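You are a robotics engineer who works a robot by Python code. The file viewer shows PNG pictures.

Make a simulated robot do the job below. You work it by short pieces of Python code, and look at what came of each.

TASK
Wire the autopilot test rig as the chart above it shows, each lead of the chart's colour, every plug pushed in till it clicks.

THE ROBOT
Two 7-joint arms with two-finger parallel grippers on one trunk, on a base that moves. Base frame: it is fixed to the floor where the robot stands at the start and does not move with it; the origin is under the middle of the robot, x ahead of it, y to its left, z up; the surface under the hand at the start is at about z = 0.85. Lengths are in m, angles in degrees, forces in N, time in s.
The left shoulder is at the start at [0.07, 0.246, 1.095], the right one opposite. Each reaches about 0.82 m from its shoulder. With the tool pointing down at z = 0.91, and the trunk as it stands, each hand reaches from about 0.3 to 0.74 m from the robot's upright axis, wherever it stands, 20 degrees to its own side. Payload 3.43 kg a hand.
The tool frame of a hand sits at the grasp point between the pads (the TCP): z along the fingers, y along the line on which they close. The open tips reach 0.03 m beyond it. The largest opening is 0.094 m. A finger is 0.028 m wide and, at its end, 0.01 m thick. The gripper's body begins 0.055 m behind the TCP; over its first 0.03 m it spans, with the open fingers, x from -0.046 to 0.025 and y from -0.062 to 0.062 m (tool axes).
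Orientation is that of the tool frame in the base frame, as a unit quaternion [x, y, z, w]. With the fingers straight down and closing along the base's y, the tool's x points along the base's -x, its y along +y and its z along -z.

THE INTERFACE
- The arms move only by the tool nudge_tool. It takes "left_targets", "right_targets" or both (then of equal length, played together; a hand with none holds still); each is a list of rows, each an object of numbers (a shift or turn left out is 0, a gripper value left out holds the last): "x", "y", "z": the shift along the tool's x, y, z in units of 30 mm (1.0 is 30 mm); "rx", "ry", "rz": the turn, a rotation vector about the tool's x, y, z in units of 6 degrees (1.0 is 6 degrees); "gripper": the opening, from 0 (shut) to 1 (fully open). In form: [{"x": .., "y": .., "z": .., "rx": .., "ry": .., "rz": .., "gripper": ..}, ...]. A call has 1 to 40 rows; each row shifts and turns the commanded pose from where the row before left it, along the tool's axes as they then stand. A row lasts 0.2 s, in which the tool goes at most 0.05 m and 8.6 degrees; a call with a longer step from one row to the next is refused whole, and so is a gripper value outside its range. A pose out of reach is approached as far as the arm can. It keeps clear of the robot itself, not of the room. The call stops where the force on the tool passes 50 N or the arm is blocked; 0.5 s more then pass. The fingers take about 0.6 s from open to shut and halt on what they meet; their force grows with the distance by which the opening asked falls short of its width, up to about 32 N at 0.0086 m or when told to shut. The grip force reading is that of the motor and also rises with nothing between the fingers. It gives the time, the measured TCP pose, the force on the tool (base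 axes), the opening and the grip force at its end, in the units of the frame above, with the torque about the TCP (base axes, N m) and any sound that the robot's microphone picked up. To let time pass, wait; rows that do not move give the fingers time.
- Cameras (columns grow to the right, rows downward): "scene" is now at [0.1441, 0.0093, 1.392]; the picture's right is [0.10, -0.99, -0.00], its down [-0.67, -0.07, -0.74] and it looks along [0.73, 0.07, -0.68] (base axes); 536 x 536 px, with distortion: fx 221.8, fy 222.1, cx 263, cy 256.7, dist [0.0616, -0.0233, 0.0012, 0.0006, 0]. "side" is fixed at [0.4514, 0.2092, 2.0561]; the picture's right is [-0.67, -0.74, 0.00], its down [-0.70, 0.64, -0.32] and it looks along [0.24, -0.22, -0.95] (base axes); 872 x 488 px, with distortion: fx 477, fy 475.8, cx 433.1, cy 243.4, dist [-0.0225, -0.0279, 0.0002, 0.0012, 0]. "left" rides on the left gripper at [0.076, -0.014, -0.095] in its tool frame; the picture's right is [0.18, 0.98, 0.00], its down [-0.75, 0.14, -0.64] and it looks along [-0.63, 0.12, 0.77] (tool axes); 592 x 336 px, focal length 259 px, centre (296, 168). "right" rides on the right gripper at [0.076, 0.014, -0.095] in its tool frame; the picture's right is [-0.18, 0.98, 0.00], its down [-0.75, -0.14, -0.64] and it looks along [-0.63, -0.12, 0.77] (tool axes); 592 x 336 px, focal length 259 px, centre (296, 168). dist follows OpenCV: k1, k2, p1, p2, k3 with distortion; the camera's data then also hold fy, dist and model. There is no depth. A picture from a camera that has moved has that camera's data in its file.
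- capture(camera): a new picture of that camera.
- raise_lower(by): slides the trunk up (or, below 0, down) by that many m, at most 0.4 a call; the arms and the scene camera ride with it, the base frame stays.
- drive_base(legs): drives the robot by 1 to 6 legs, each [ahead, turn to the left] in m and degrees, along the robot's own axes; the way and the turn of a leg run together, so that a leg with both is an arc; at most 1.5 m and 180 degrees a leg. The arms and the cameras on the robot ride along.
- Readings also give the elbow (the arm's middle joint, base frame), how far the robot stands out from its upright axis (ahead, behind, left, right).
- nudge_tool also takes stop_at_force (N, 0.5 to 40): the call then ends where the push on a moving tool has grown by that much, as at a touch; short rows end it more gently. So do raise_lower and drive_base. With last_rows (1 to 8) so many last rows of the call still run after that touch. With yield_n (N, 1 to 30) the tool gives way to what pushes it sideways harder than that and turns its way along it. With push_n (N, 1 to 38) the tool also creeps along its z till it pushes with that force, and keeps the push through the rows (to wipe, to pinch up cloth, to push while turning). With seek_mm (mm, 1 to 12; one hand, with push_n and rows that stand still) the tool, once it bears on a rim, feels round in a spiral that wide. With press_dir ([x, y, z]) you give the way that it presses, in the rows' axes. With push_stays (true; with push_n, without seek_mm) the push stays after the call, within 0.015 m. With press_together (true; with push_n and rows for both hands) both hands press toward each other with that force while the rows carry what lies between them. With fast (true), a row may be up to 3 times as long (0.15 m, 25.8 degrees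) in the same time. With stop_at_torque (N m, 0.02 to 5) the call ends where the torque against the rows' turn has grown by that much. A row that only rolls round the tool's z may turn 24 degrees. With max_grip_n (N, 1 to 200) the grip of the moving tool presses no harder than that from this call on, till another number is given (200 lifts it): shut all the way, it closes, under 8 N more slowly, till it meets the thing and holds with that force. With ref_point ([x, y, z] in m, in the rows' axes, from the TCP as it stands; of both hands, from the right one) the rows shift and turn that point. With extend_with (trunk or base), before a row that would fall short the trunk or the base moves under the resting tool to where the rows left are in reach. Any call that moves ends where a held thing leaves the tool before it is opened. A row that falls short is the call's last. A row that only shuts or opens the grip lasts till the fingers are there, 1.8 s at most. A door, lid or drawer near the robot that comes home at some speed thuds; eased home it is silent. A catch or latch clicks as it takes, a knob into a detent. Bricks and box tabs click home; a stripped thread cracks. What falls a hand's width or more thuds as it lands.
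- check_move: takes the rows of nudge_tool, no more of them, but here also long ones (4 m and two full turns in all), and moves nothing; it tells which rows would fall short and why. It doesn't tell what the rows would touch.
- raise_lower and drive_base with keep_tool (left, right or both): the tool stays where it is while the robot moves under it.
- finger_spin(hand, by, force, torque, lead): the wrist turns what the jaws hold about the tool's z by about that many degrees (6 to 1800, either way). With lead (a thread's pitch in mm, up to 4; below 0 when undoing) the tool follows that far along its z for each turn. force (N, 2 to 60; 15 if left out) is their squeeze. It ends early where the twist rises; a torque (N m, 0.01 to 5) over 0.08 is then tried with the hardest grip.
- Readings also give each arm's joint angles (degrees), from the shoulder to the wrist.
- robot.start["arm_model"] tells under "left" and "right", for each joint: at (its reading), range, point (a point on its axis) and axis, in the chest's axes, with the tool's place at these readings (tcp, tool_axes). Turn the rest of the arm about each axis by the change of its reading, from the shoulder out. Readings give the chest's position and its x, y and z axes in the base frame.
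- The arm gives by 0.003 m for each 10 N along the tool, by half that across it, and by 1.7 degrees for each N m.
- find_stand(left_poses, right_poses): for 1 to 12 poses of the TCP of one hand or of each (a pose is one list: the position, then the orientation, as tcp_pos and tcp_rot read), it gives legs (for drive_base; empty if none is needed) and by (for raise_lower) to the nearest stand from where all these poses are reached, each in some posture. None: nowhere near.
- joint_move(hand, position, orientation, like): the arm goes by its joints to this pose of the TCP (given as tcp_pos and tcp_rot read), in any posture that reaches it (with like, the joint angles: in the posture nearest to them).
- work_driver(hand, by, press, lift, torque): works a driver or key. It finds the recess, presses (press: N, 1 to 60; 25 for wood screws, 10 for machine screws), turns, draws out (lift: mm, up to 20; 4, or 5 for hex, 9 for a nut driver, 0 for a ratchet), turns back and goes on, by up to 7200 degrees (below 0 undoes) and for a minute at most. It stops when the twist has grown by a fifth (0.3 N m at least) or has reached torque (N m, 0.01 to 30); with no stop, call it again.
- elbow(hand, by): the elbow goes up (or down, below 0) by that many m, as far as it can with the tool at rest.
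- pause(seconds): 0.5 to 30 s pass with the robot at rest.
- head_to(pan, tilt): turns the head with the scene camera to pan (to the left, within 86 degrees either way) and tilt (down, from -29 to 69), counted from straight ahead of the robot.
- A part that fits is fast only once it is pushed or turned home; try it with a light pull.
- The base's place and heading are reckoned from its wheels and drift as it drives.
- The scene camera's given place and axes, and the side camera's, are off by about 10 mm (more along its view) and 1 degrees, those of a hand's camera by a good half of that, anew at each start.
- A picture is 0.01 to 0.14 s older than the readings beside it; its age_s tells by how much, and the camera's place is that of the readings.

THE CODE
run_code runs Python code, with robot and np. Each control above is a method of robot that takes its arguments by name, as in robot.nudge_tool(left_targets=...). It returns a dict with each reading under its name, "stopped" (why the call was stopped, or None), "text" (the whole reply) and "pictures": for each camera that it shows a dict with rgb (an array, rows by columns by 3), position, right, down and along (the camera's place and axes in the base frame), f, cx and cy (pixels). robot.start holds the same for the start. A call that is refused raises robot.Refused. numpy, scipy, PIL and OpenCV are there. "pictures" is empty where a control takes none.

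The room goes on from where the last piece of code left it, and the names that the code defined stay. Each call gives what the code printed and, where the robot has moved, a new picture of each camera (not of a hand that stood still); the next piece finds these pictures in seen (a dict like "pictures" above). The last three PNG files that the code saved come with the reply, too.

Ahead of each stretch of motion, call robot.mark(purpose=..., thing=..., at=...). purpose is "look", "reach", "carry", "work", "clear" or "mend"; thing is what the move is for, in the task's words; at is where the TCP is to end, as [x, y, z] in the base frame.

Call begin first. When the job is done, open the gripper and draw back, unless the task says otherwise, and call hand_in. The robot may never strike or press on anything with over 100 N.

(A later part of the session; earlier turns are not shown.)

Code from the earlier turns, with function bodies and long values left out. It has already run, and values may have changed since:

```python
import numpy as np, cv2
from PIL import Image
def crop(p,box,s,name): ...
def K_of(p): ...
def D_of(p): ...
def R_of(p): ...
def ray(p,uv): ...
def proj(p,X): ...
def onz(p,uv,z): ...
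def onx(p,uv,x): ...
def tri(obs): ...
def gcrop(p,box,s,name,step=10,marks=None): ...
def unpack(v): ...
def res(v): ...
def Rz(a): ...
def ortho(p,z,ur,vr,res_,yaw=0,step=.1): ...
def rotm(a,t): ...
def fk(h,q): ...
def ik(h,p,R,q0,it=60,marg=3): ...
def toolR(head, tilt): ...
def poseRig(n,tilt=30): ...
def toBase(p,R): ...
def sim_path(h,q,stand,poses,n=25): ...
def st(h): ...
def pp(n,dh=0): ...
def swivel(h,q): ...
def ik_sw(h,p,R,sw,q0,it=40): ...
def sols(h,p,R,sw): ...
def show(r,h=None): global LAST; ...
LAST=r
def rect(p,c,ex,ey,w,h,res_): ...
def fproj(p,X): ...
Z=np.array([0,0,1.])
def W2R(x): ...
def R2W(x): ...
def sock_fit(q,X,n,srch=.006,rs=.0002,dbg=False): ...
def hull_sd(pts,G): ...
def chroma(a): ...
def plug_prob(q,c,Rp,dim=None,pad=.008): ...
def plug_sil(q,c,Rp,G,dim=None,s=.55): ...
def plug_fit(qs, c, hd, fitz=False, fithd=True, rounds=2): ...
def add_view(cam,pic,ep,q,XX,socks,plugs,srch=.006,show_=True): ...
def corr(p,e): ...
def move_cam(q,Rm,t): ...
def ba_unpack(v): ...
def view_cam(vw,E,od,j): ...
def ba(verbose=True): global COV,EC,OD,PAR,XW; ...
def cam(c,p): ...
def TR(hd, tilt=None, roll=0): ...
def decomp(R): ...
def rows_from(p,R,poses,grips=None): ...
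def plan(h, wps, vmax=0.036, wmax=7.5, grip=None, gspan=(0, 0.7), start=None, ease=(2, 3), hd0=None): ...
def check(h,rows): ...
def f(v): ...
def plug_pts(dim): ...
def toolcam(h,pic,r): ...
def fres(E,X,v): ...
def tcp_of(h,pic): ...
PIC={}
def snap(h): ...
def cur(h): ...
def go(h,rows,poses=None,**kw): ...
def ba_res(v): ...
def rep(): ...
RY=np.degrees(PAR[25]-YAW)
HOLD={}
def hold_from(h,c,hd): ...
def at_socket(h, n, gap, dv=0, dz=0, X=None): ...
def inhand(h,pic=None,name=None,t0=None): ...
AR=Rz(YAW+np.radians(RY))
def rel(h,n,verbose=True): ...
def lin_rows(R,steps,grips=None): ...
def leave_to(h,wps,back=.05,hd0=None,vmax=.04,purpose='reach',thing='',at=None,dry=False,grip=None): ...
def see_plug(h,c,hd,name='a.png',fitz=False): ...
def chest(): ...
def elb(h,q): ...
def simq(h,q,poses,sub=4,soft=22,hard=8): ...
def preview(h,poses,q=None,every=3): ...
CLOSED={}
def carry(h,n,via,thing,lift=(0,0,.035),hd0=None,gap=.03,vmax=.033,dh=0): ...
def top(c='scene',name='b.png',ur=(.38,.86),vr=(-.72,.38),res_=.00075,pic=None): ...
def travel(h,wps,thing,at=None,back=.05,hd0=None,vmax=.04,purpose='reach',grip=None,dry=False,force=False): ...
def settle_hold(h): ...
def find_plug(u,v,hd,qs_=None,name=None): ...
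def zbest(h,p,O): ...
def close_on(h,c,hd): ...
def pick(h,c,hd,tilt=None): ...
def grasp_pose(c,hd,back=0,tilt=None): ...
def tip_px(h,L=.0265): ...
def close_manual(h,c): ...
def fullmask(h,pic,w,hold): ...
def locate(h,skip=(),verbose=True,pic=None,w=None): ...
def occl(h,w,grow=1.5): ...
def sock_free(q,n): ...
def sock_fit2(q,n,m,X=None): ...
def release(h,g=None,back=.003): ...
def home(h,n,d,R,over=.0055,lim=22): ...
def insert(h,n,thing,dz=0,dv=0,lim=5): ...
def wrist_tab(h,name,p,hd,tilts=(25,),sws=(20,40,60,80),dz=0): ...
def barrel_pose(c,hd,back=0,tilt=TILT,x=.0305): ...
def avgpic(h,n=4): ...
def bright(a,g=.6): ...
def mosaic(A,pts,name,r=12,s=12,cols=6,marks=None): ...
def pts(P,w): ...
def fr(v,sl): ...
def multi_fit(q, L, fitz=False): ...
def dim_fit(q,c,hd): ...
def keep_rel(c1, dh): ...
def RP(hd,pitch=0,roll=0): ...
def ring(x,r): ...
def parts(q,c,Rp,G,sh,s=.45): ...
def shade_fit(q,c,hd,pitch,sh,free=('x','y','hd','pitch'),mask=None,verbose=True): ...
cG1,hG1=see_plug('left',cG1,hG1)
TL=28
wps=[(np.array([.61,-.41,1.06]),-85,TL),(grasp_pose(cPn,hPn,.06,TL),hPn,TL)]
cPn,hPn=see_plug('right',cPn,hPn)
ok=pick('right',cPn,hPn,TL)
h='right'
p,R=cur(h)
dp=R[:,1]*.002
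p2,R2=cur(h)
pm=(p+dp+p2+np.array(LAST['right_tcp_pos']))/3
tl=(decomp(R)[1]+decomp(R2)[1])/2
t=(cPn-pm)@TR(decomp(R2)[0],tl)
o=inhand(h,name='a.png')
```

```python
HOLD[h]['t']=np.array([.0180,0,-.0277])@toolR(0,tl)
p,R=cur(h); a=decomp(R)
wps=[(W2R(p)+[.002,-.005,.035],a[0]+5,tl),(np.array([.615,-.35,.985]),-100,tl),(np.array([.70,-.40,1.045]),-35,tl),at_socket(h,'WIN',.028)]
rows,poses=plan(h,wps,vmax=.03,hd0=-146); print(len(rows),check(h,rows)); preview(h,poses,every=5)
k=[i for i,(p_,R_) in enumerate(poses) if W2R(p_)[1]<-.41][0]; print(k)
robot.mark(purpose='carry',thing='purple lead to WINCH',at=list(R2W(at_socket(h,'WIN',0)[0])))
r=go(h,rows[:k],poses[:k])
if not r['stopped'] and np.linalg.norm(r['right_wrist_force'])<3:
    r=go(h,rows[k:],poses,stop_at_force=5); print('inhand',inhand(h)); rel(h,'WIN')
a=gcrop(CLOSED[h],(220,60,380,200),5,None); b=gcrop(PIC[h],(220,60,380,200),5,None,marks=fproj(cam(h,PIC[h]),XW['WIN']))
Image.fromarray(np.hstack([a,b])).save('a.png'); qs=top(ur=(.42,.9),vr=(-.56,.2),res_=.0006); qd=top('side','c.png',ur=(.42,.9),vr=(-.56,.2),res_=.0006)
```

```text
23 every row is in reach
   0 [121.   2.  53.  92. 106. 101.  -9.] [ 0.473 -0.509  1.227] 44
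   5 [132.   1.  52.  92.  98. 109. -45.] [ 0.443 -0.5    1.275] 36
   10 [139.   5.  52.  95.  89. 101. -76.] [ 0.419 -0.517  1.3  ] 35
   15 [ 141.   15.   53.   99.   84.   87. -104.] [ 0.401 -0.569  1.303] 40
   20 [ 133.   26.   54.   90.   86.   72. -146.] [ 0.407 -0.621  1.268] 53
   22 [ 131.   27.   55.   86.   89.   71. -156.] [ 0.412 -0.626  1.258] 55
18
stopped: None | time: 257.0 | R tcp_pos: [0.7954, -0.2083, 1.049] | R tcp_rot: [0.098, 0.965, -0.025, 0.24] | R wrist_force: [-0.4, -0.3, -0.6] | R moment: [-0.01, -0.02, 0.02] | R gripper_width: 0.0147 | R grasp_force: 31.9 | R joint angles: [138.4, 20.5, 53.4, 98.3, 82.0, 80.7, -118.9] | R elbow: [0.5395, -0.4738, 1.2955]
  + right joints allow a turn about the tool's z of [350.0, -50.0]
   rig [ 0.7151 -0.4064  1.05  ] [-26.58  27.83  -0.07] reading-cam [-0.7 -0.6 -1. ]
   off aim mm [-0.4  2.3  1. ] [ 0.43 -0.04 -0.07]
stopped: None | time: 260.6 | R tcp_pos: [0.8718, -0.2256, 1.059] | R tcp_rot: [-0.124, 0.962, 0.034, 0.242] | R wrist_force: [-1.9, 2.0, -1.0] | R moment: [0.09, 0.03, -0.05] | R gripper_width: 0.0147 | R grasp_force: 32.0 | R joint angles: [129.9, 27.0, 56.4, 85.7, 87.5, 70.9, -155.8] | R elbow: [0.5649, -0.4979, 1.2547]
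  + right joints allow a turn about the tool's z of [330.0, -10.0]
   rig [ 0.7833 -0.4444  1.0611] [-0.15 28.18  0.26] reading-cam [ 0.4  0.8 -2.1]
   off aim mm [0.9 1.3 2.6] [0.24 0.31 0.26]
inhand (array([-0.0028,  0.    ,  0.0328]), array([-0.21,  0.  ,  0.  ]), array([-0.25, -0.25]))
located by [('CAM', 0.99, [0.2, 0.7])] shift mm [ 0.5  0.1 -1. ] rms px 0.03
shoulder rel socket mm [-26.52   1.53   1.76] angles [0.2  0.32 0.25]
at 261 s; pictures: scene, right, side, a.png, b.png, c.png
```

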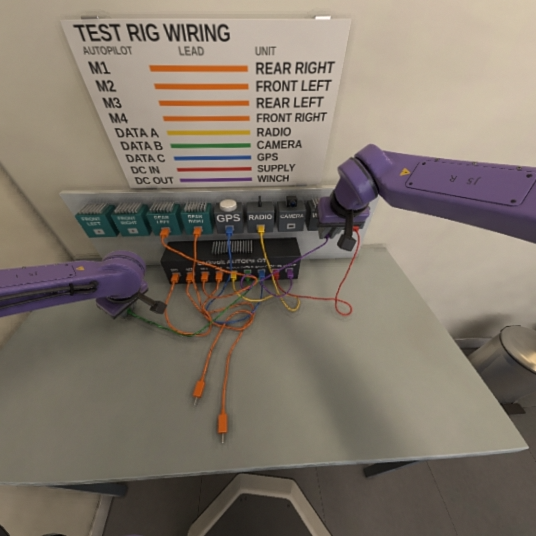

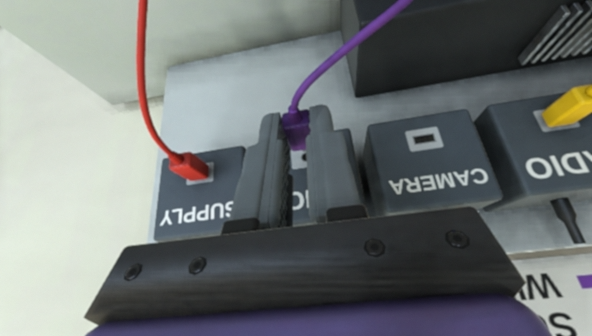

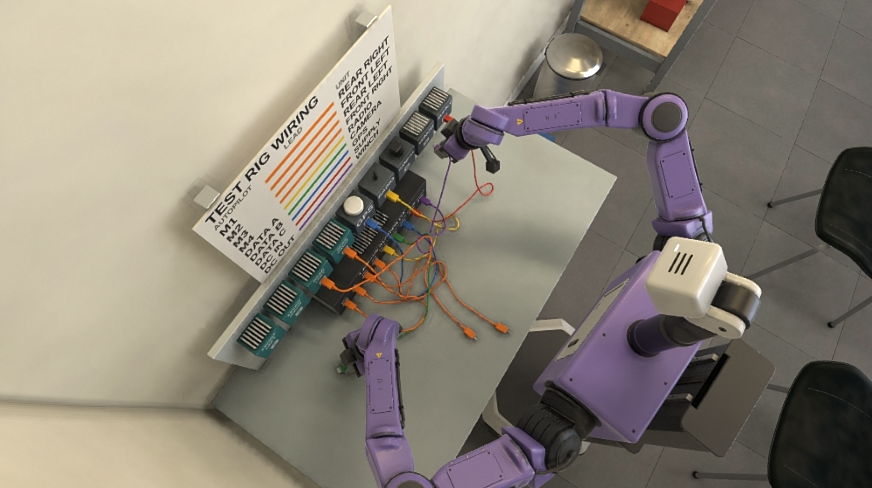

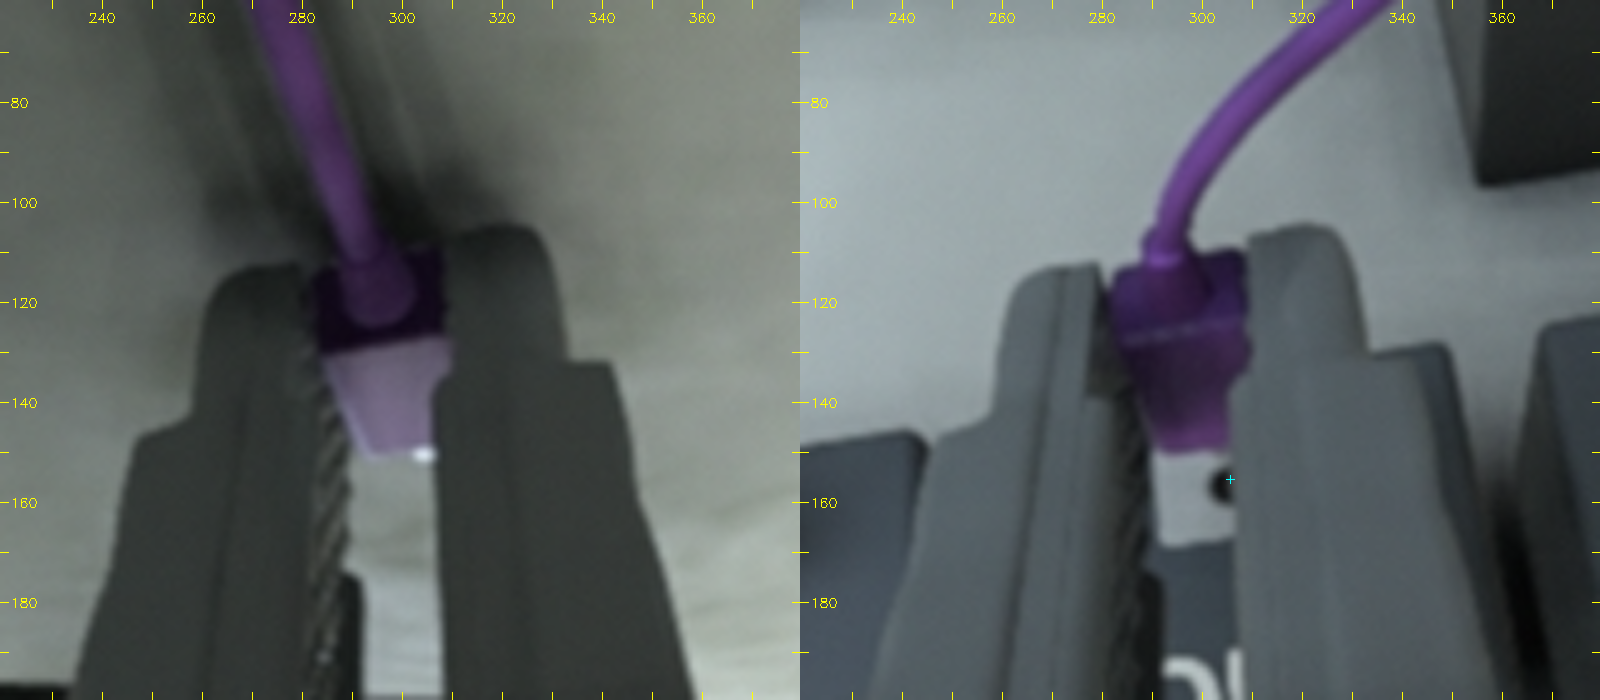

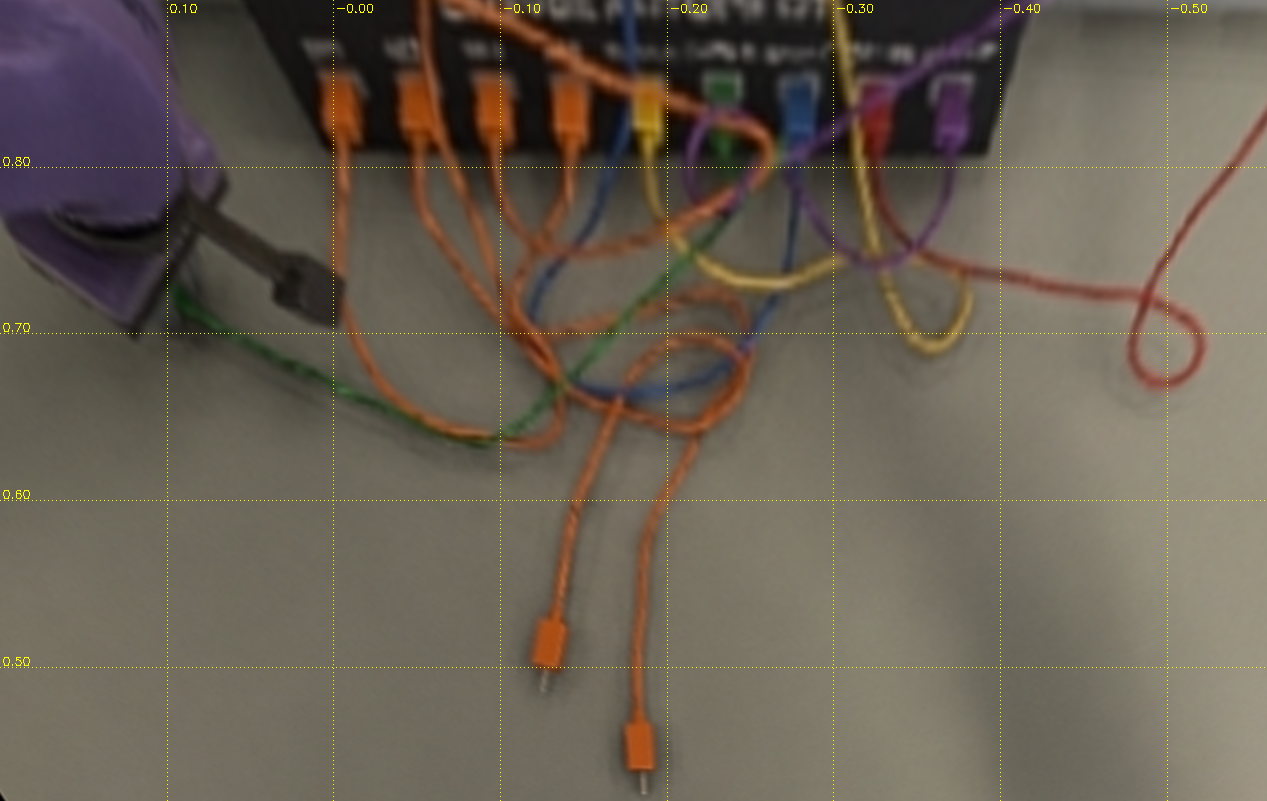

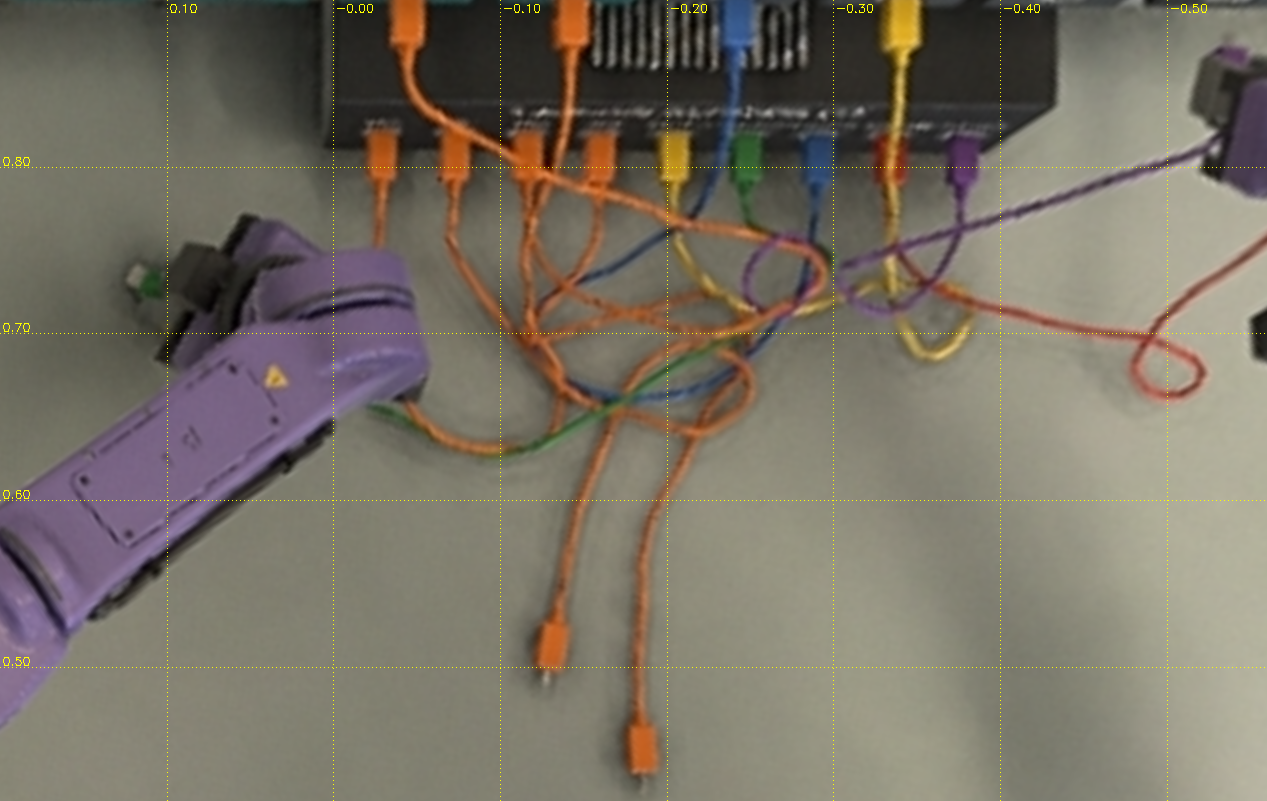

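```python
snap('left'); p,R=cur('left'); a=decomp(R)
rows,poses=plan('left',[(W2R(p)+[-.006,-.012,.035],a[0]-3,28),(np.array([.645,-.03,1.02]),34,28)],hd0=58,vmax=.03)
print(check('left',rows))
robot.mark(purpose='carry',thing='green lead toward CAMERA',at=list(poses[-1][0]))
r=go('left',rows+[dict(),dict(),dict()],poses)
snap('right'); rel('right','WIN'); print(inhand('right'),inhand('left'))
qs=top(ur=(.42,.9),vr=(-.56,.2),res_=.0006); qd=top('side','c.png',ur=(.42,.9),vr=(-.56,.2),res_=.0006)
```

```text
every row is in reach
stopped: None | time: 263.2 | L tcp_pos: [0.6331, 0.1378, 1.0207] | L tcp_rot: [-0.402, 0.883, 0.099, 0.221] | L wrist_force: [-0.5, 0.0, -0.3] | L moment: [0.0, 0.03, -0.02] | L gripper_width: 0.0146 | L grasp_force: 31.9 | L joint angles: [153.2, 56.6, 42.6, 131.8, -56.7, -101.9, 136.3] | L elbow: [0.3484, 0.3162, 1.2394]
  + left_mean force [-0.15, 0.18, -0.2]
  + right_mean force [0.0, 0.48, 0.03]
  + left joints allow a turn about the tool's z of [340.0, -40.0]
   rig [ 0.6456 -0.0286  1.0205] [33.89 27.92 -0.21] reading-cam [ 1.6 -2.2  0.2]
   off aim mm [0.6 1.4 0.5] [-0.11 -0.08 -0.21]
located by [('CAM', 0.99, [1.3, 0.3])] shift mm [ 0.5 -1.  -0.6] rms px 0.03
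shoulder rel socket mm [-26.24   0.88   1.21] angles [0.2  0.33 0.19]
(array([-0.0028,  0.    ,  0.0328]), array([-0.21,  0.  ,  0.  ]), array([-0.26, -0.25])) (array([-0.0029,  0.    ,  0.0326]), array([0.5, 0. , 0. ]), array([-0.44, -0.44]))
at 263 s; pictures: scene, left, side, b.png, c.png
```

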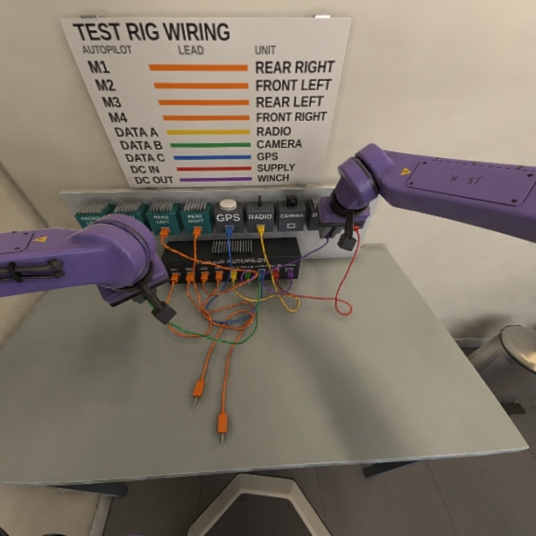

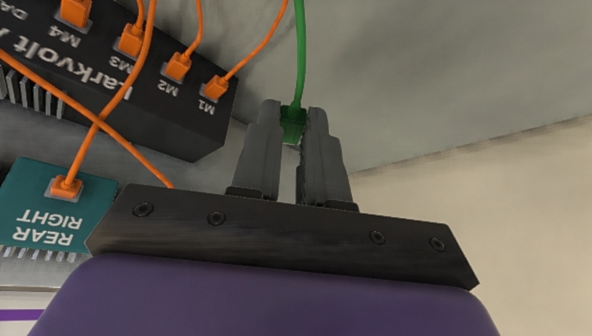

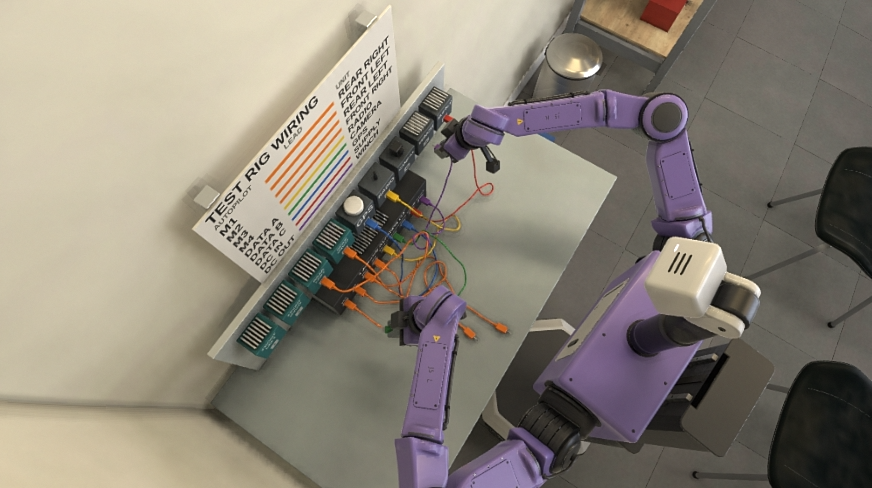

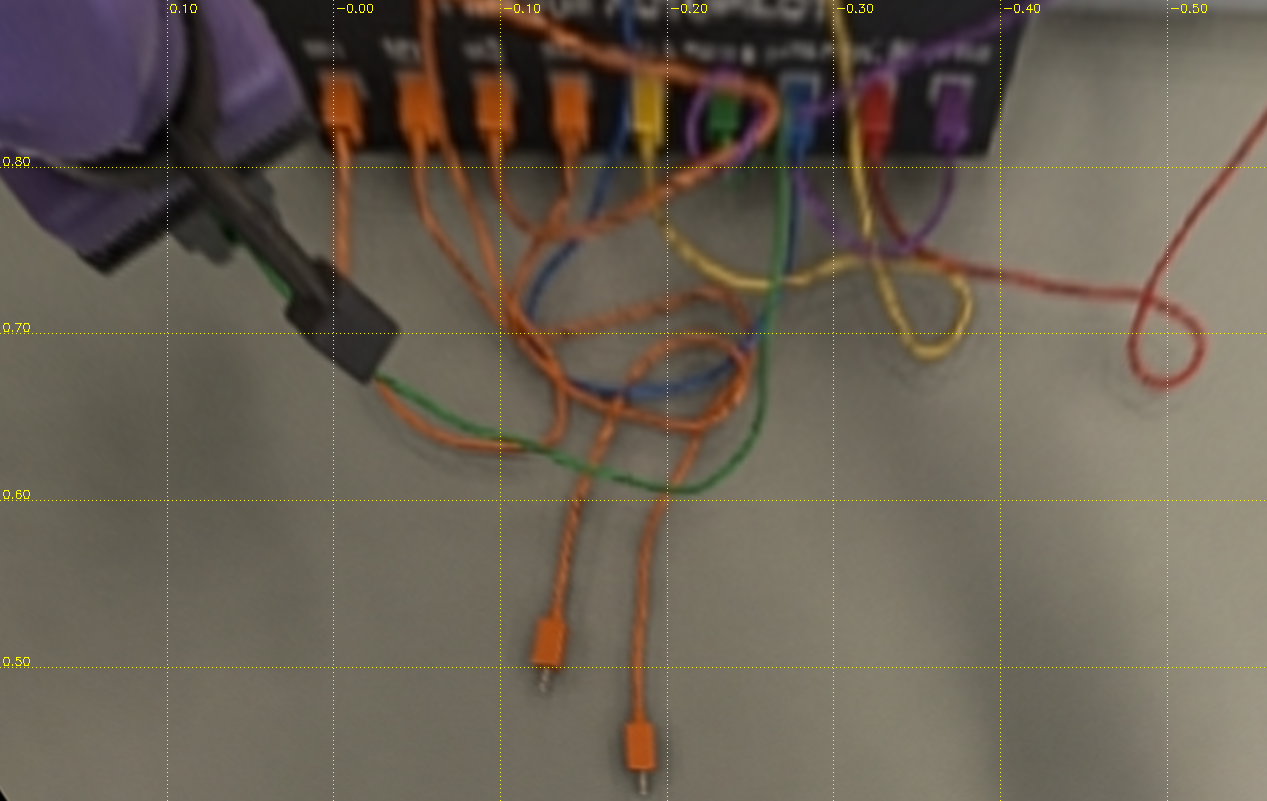

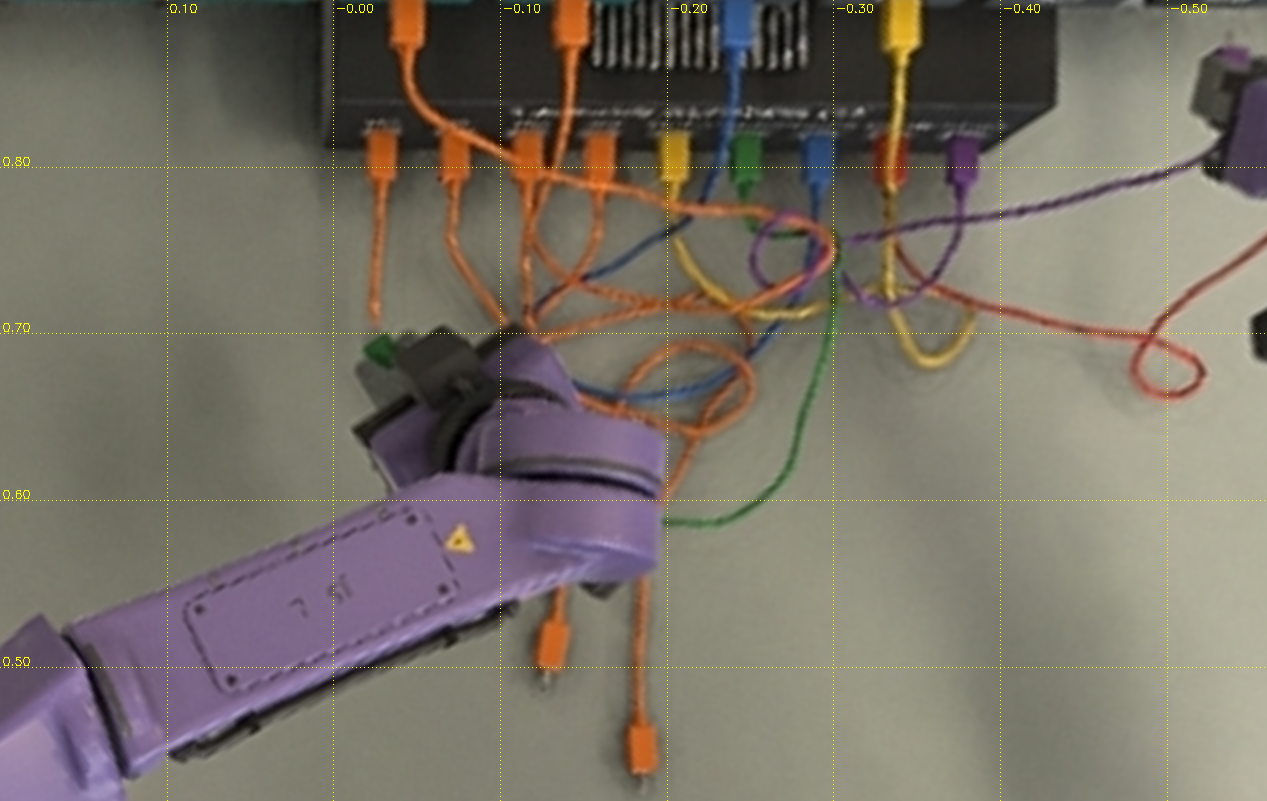

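```python
(p,R),q,O=locate('right')
tt=np.linspace(0,2*np.pi,9)[:-1]
mk=np.vstack([XW['WIN']+.00333*(np.cos(a_)*AR[:,1]+np.sin(a_)*Z) for a_ in tt]+[XW['WIN']+a_*.01105*AR[:,1]+b_*.00827*Z for a_ in(-1,1) for b_ in(-1,1)])
gcrop(avgpic('right').astype(np.uint8),(275,135,325,180),20,'a.png',marks=fproj(q,mk));
print(sock_fit2(q,'WIN',fullmask('right',PIC['right'],.0147,True)))
```

```text
located by [('CAM', 0.99, [1.3, 0.3])] shift mm [ 0.5 -1.  -0.6] rms px 0.03
(array([306.5287, 156.8456]), 0.9773747899162872, array([-0.0756,  0.1534]))
at 263 s; pictures: a.png
```

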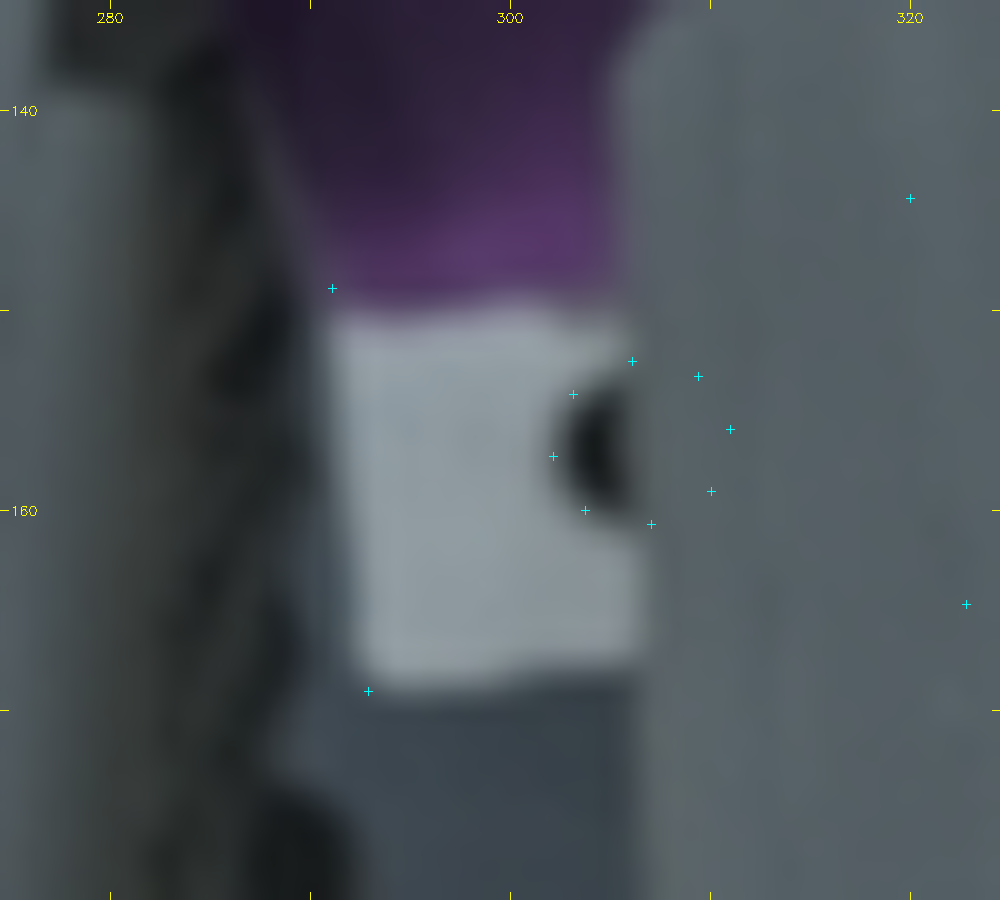

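```python
settle_hold('right'); ok=insert('right','WIN','purple lead into WINCH')
```

```text
stopped: None | time: 265.1 | R tcp_pos: [0.8918, -0.2216, 1.0573] | R tcp_rot: [-0.125, 0.963, 0.029, 0.236] | R wrist_force: [-2.2, -1.4, -0.1] | R moment: [-0.04, 0.05, -0.06] | R gripper_width: 0.0147 | R grasp_force: 31.9 | R joint angles: [127.4, 23.7, 56.8, 78.9, 88.8, 72.1, -159.7] | R elbow: [0.5749, -0.4809, 1.2493]
  + right joints allow a turn about the tool's z of [330.0, -10.0]
   rig [ 0.8049 -0.4447  1.0586] [-0.25 27.5  -0.29] reading-cam [-0.8 -0.2 -1.3]
located by [('CAM', 1.0, [0.5, 0.9])] shift mm [-0.3 -0.6 -0.8] rms px 0.03
shoulder rel socket mm [-6.14  0.42 -0.77] angles [ 0.12 -0.37 -0.31]
inhand (array([-0.003 ,  0.    ,  0.0329]), array([ 0.18,  0.  , -0.  ]), array([-0.05, -0.06]))
stopped: None | time: 267.0 | R tcp_pos: [0.9003, -0.2207, 1.0584] | R tcp_rot: [-0.125, 0.964, 0.028, 0.233] | R wrist_force: [-9.4, -4.4, -1.0] | R moment: [-0.11, 0.3, -0.04] | R gripper_width: 0.0147 | R grasp_force: 32.1 | R joint angles: [126.1, 22.0, 57.0, 75.3, 89.6, 73.0, -161.9] | R elbow: [0.5765, -0.4731, 1.2437]
  + right joints allow a turn about the tool's z of [330.0, -10.0]
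  + heard snap
   rig [ 0.8106 -0.4451  1.0593] [-0.28 27.05 -0.31] reading-cam [ 1.9 -1.1 -0.9]
located by [('CAM', 0.99, [1.3, -0.0])] shift mm [ 1.1 -0.8 -0.6] rms px 0.02
shoulder rel socket mm [ 0.74 -0.08  0.03] angles [ 0.09 -0.82 -0.33]
inhand (array([-0.003 ,  0.    ,  0.0329]), array([0.19, 0.  , 0.  ]), array([-0.03, -0.03]))
CLICKED
at 267 s; pictures: scene, right, side, a.png
```

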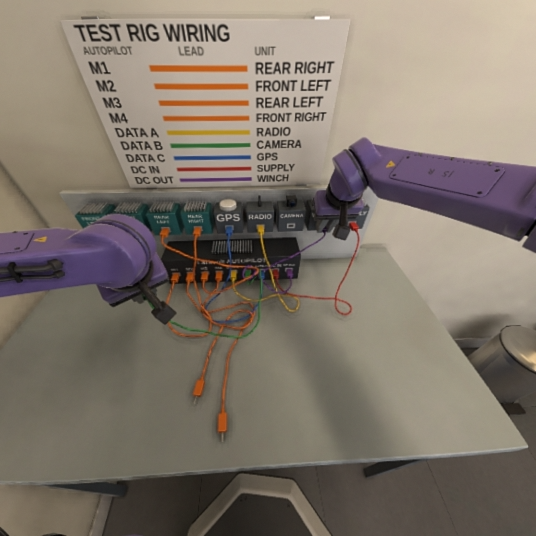

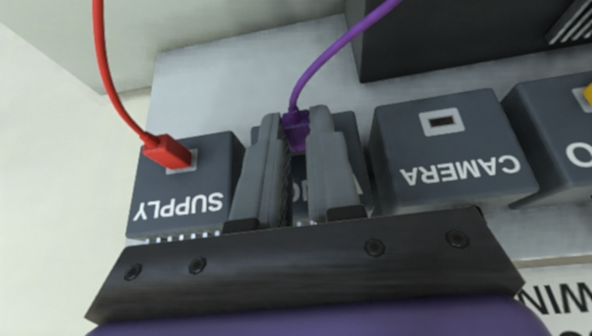

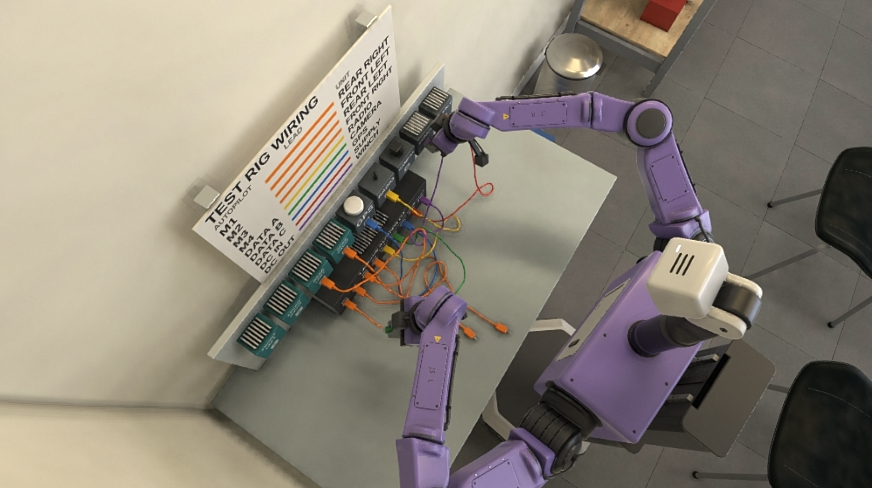

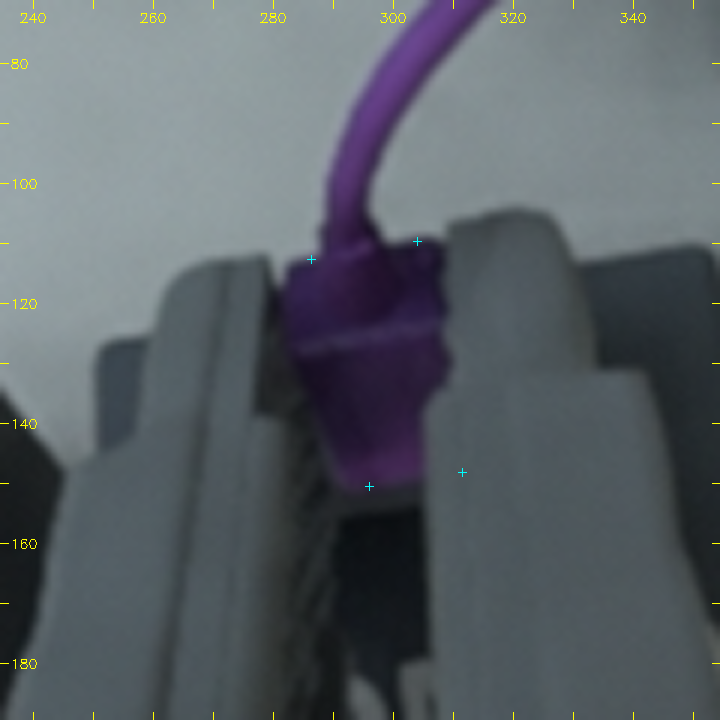

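```python
release('right',back=.004)
r=travel('right',[(np.array([.71,-.49,1.14]),-14,26),(np.array([.63,-.62,1.16]),-35,20)],'purple plug in WINCH',purpose='clear',hd0=0,back=.05,grip=.5)
if r is not None and not r['stopped']:
    snap('left')
    ok=carry('left','CAM',[(np.array([.675,-.26,1.095]),8,28),(np.array([.735,-.356,1.08]),RY,28)],'green lead to CAMERA',lift=(.002,-.06,.03),hd0=34,gap=.028,dh=-8)
    print(ok)
qs=top(ur=(.42,.9),vr=(-.56,.2),res_=.0006)
```

```text
stopped: None | time: 267.9 | R tcp_pos: [0.9013, -0.2191, 1.0577] | R tcp_rot: [-0.126, 0.963, 0.028, 0.236] | R wrist_force: [0.6, 0.2, -0.6] | R moment: [-0.01, 0.0, -0.02] | R gripper_width: 0.0297 | R grasp_force: 0.0 | R joint angles: [126.3, 22.4, 57.0, 76.1, 89.2, 72.3, -161.1] | R elbow: [0.5767, -0.476, 1.2447]
  + right joints allow a turn about the tool's z of [330.0, -10.0]
10 every row is in reach
   0 [ 128.   23.   57.   77.   90.   74. -162.] [ 0.427 -0.61   1.253] 56
   5 [ 152.   40.   50.   99.   86.   93. -149.] [ 0.318 -0.672  1.296] 57
   9 [ 158.   52.   46.  101.   76.  109. -154.] [ 0.275 -0.714  1.269] 68
stopped: None | time: 270.5 | R tcp_pos: [0.7686, -0.4361, 1.1557] | R tcp_rot: [0.171, 0.97, -0.031, 0.171] | R wrist_force: [0.8, -0.8, 0.2] | R moment: [-0.01, -0.05, 0.0] | R gripper_width: 0.0469 | R grasp_force: 0.0 | R joint angles: [159.2, 51.7, 44.1, 101.2, 76.8, 107.2, -153.0] | R elbow: [0.4467, -0.6158, 1.2678]
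  + right joints allow a turn about the tool's z of [330.0, -20.0]
   rig [ 0.6287 -0.621   1.1561] [-34.87  19.97  -0.11] reading-cam [ 0.8  0.8 -0.4]
   off aim mm [-1.3 -1.  -3.9] [ 0.13 -0.03 -0.11]
15 every row is in reach
   0 [ 153.   55.   44.  131.  -56. -101.  135.] [0.42  0.207 1.248] 62
   5 [145.  32.  61. 115. -46. -96. 124.] [0.464 0.106 1.298] 51
   10 [131.   8.  70.  85. -49. -93. 108.] [ 0.512 -0.02   1.276] 52
   14 [120.  -0.  69.  64. -54. -90.  96.] [ 0.535 -0.065  1.23 ] 56
stopped: None | time: 274.0 | L tcp_pos: [0.8485, -0.1474, 1.056] | L tcp_rot: [-0.123, 0.962, 0.031, 0.24] | L wrist_force: [-0.3, -0.3, -0.8] | L moment: [0.01, -0.05, -0.01] | L gripper_width: 0.0146 | L grasp_force: 31.8 | L joint angles: [120.2, 0.0, 68.7, 65.0, -53.8, -89.5, 96.6] | L elbow: [0.5345, 0.0756, 1.2314]
  + left joints allow a turn about the tool's z of [280.0, -90.0]
   rig [ 0.7817 -0.3603  1.0556] [-0.32 27.95 -0.02] reading-cam [-0.2 -1.7  0.4]
   off aim mm [-1.9  1.2 -2.5] [ 0.07 -0.17 -0.02]
inhand (array([-0.0025,  0.    ,  0.0324]), array([0.04, 0.  , 0.  ]), array([-0.2, -0.2]))
located by [('CAM', 0.97, [1.5, -0.9])] shift mm [ 0.1 -1.4  0.7] rms px 0.05
shoulder rel socket mm [-29.9   -0.23  -1.8 ] angles [ 0.05 -0.15 -0.03]
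True
at 274 s; pictures: scene, right, left, side, a.png, b.png
```

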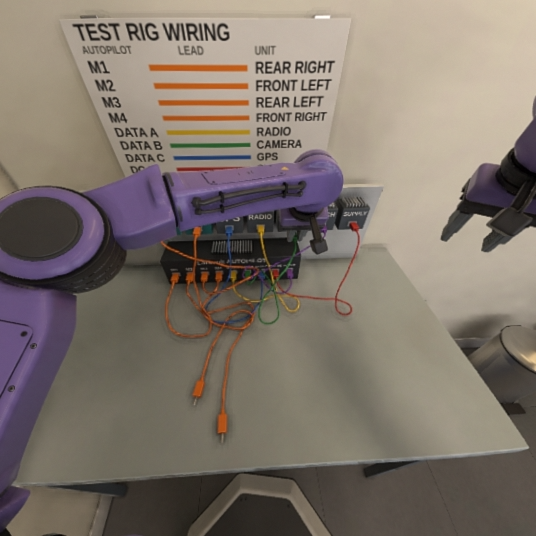

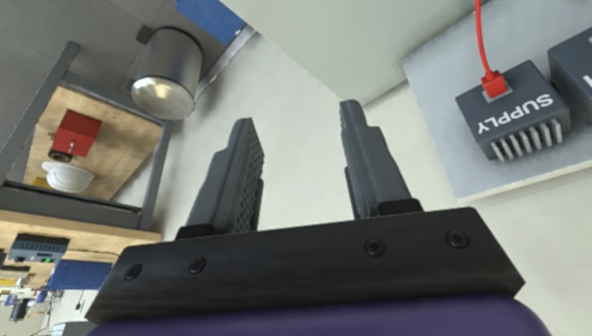

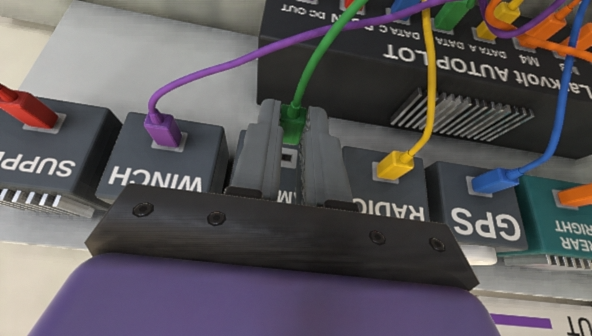

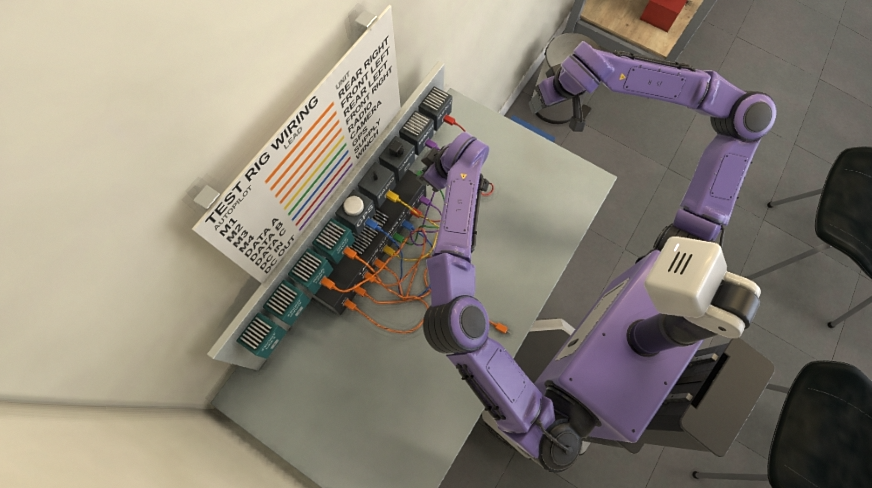

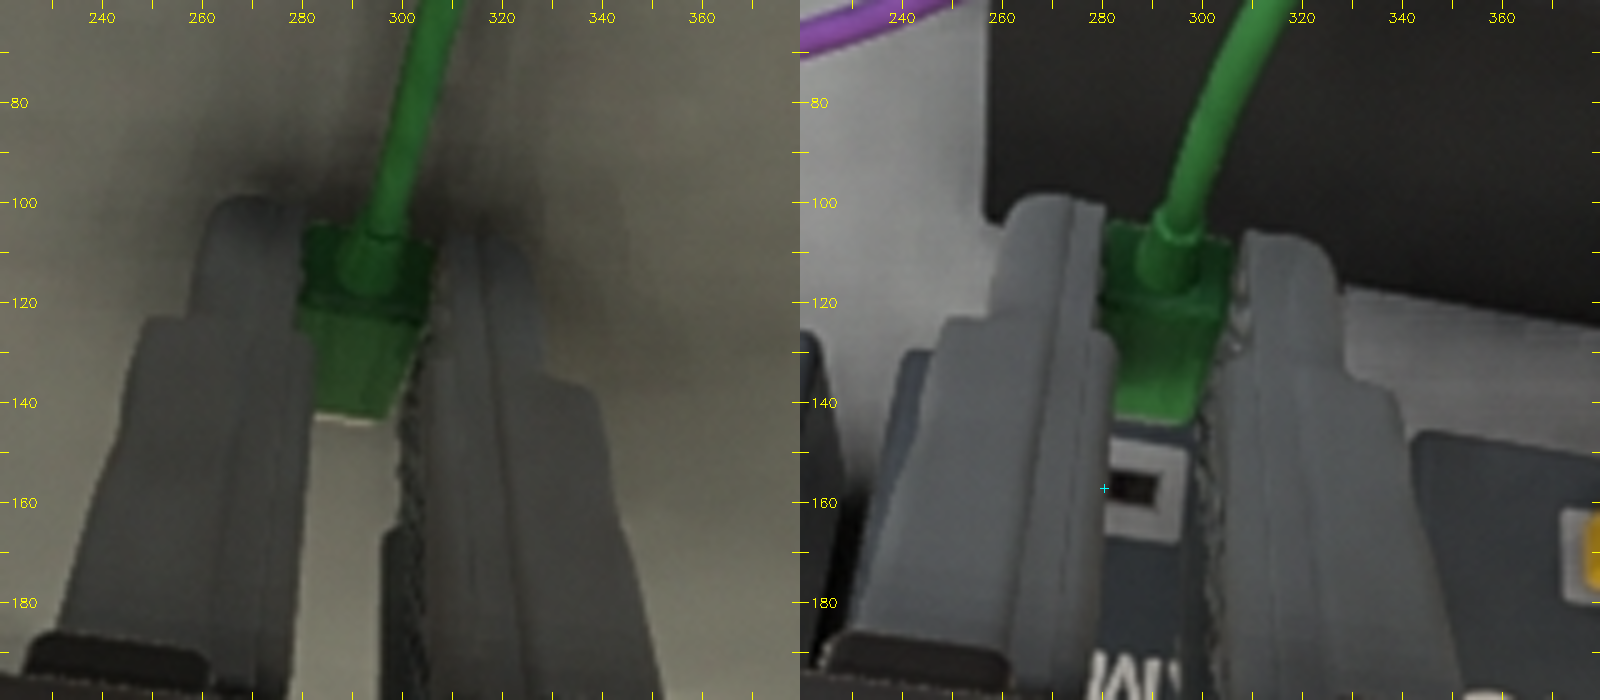

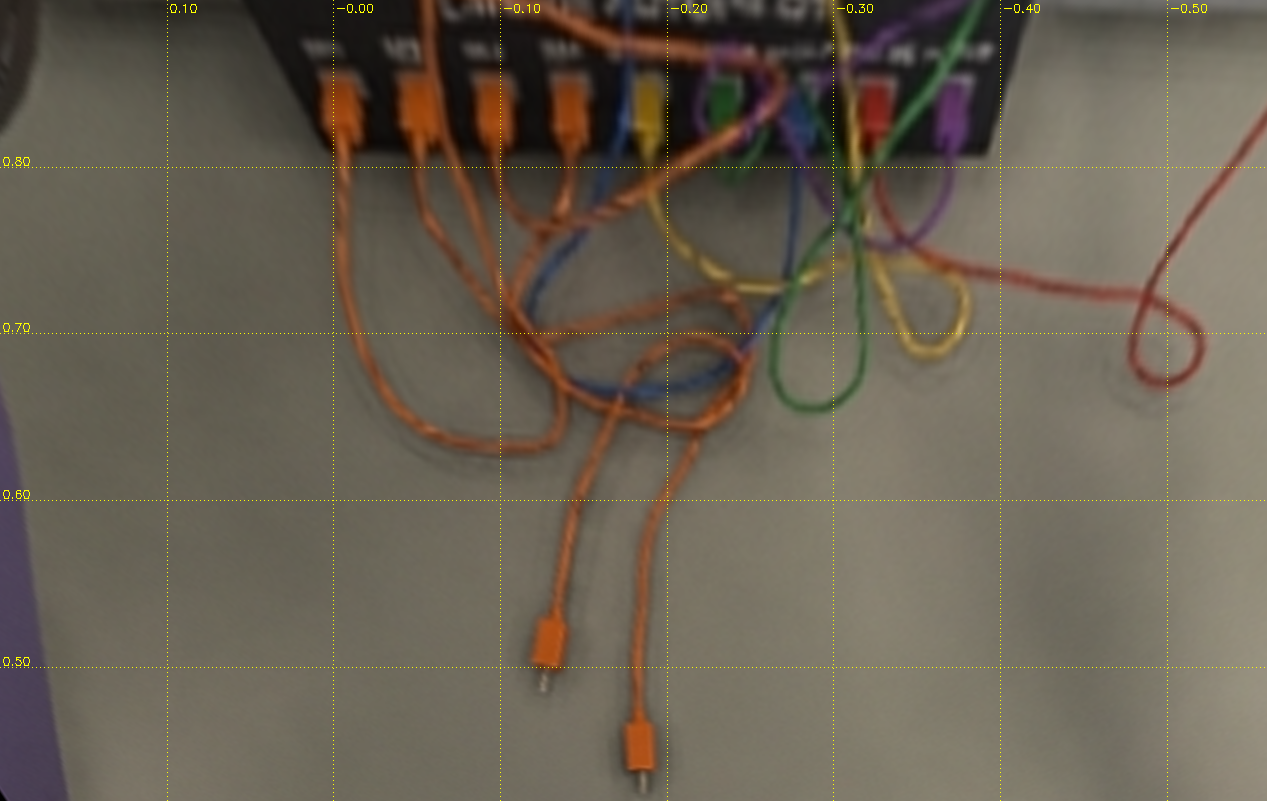

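```python
settle_hold('left'); ok=insert('left','CAM','green lead into CAMERA')
```

```text
stopped: None | time: 276.1 | L tcp_pos: [0.8693, -0.1416, 1.0581] | L tcp_rot: [-0.124, 0.963, 0.033, 0.237] | L wrist_force: [-2.9, 0.7, -2.2] | L moment: [0.0, 0.16, 0.07] | L gripper_width: 0.0146 | L grasp_force: 32.3 | L joint angles: [118.0, -2.7, 68.4, 56.9, -52.9, -90.0, 91.6] | L elbow: [0.5396, 0.0642, 1.2171]
  + left joints allow a turn about the tool's z of [270.0, -90.0]
   rig [ 0.8042 -0.3613  1.0578] [-0.3  27.84  0.17] reading-cam [-1.2 -0.4  0.3]
no sockets seen
shoulder rel socket mm [-7.47  0.4  -0.36] angles [ 0.09 -0.28  0.17]
inhand (array([-0.0029,  0.    ,  0.0326]), array([0.46, 0.  , 0.  ]), array([-0.22, -0.23]))
stopped: None | time: 278.1 | L tcp_pos: [0.8779, -0.1387, 1.0577] | L tcp_rot: [-0.123, 0.964, 0.034, 0.234] | L wrist_force: [-16.1, 0.4, -1.4] | L moment: [0.0, 0.49, 0.18] | L gripper_width: 0.0146 | L grasp_force: 32.0 | L joint angles: [115.5, -4.0, 70.1, 52.3, -53.8, -91.8, 89.8] | L elbow: [0.5451, 0.0569, 1.2091]
  + left joints allow a turn about the tool's z of [260.0, -100.0]
  + heard snap
   rig [ 0.8114 -0.3617  1.0584] [-0.35 27.29  0.46] reading-cam [ 0.7  0.5 -0.7]
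no sockets seen
shoulder rel socket mm [-0.55  0.23  0.09] angles [ 0.04 -0.83  0.46]
inhand (array([-0.0029,  0.    ,  0.0326]), array([0.45, 0.  , 0.  ]), array([-0.24, -0.24]))
CLICKED
at 278 s; pictures: scene, right, left, side, a.png
```

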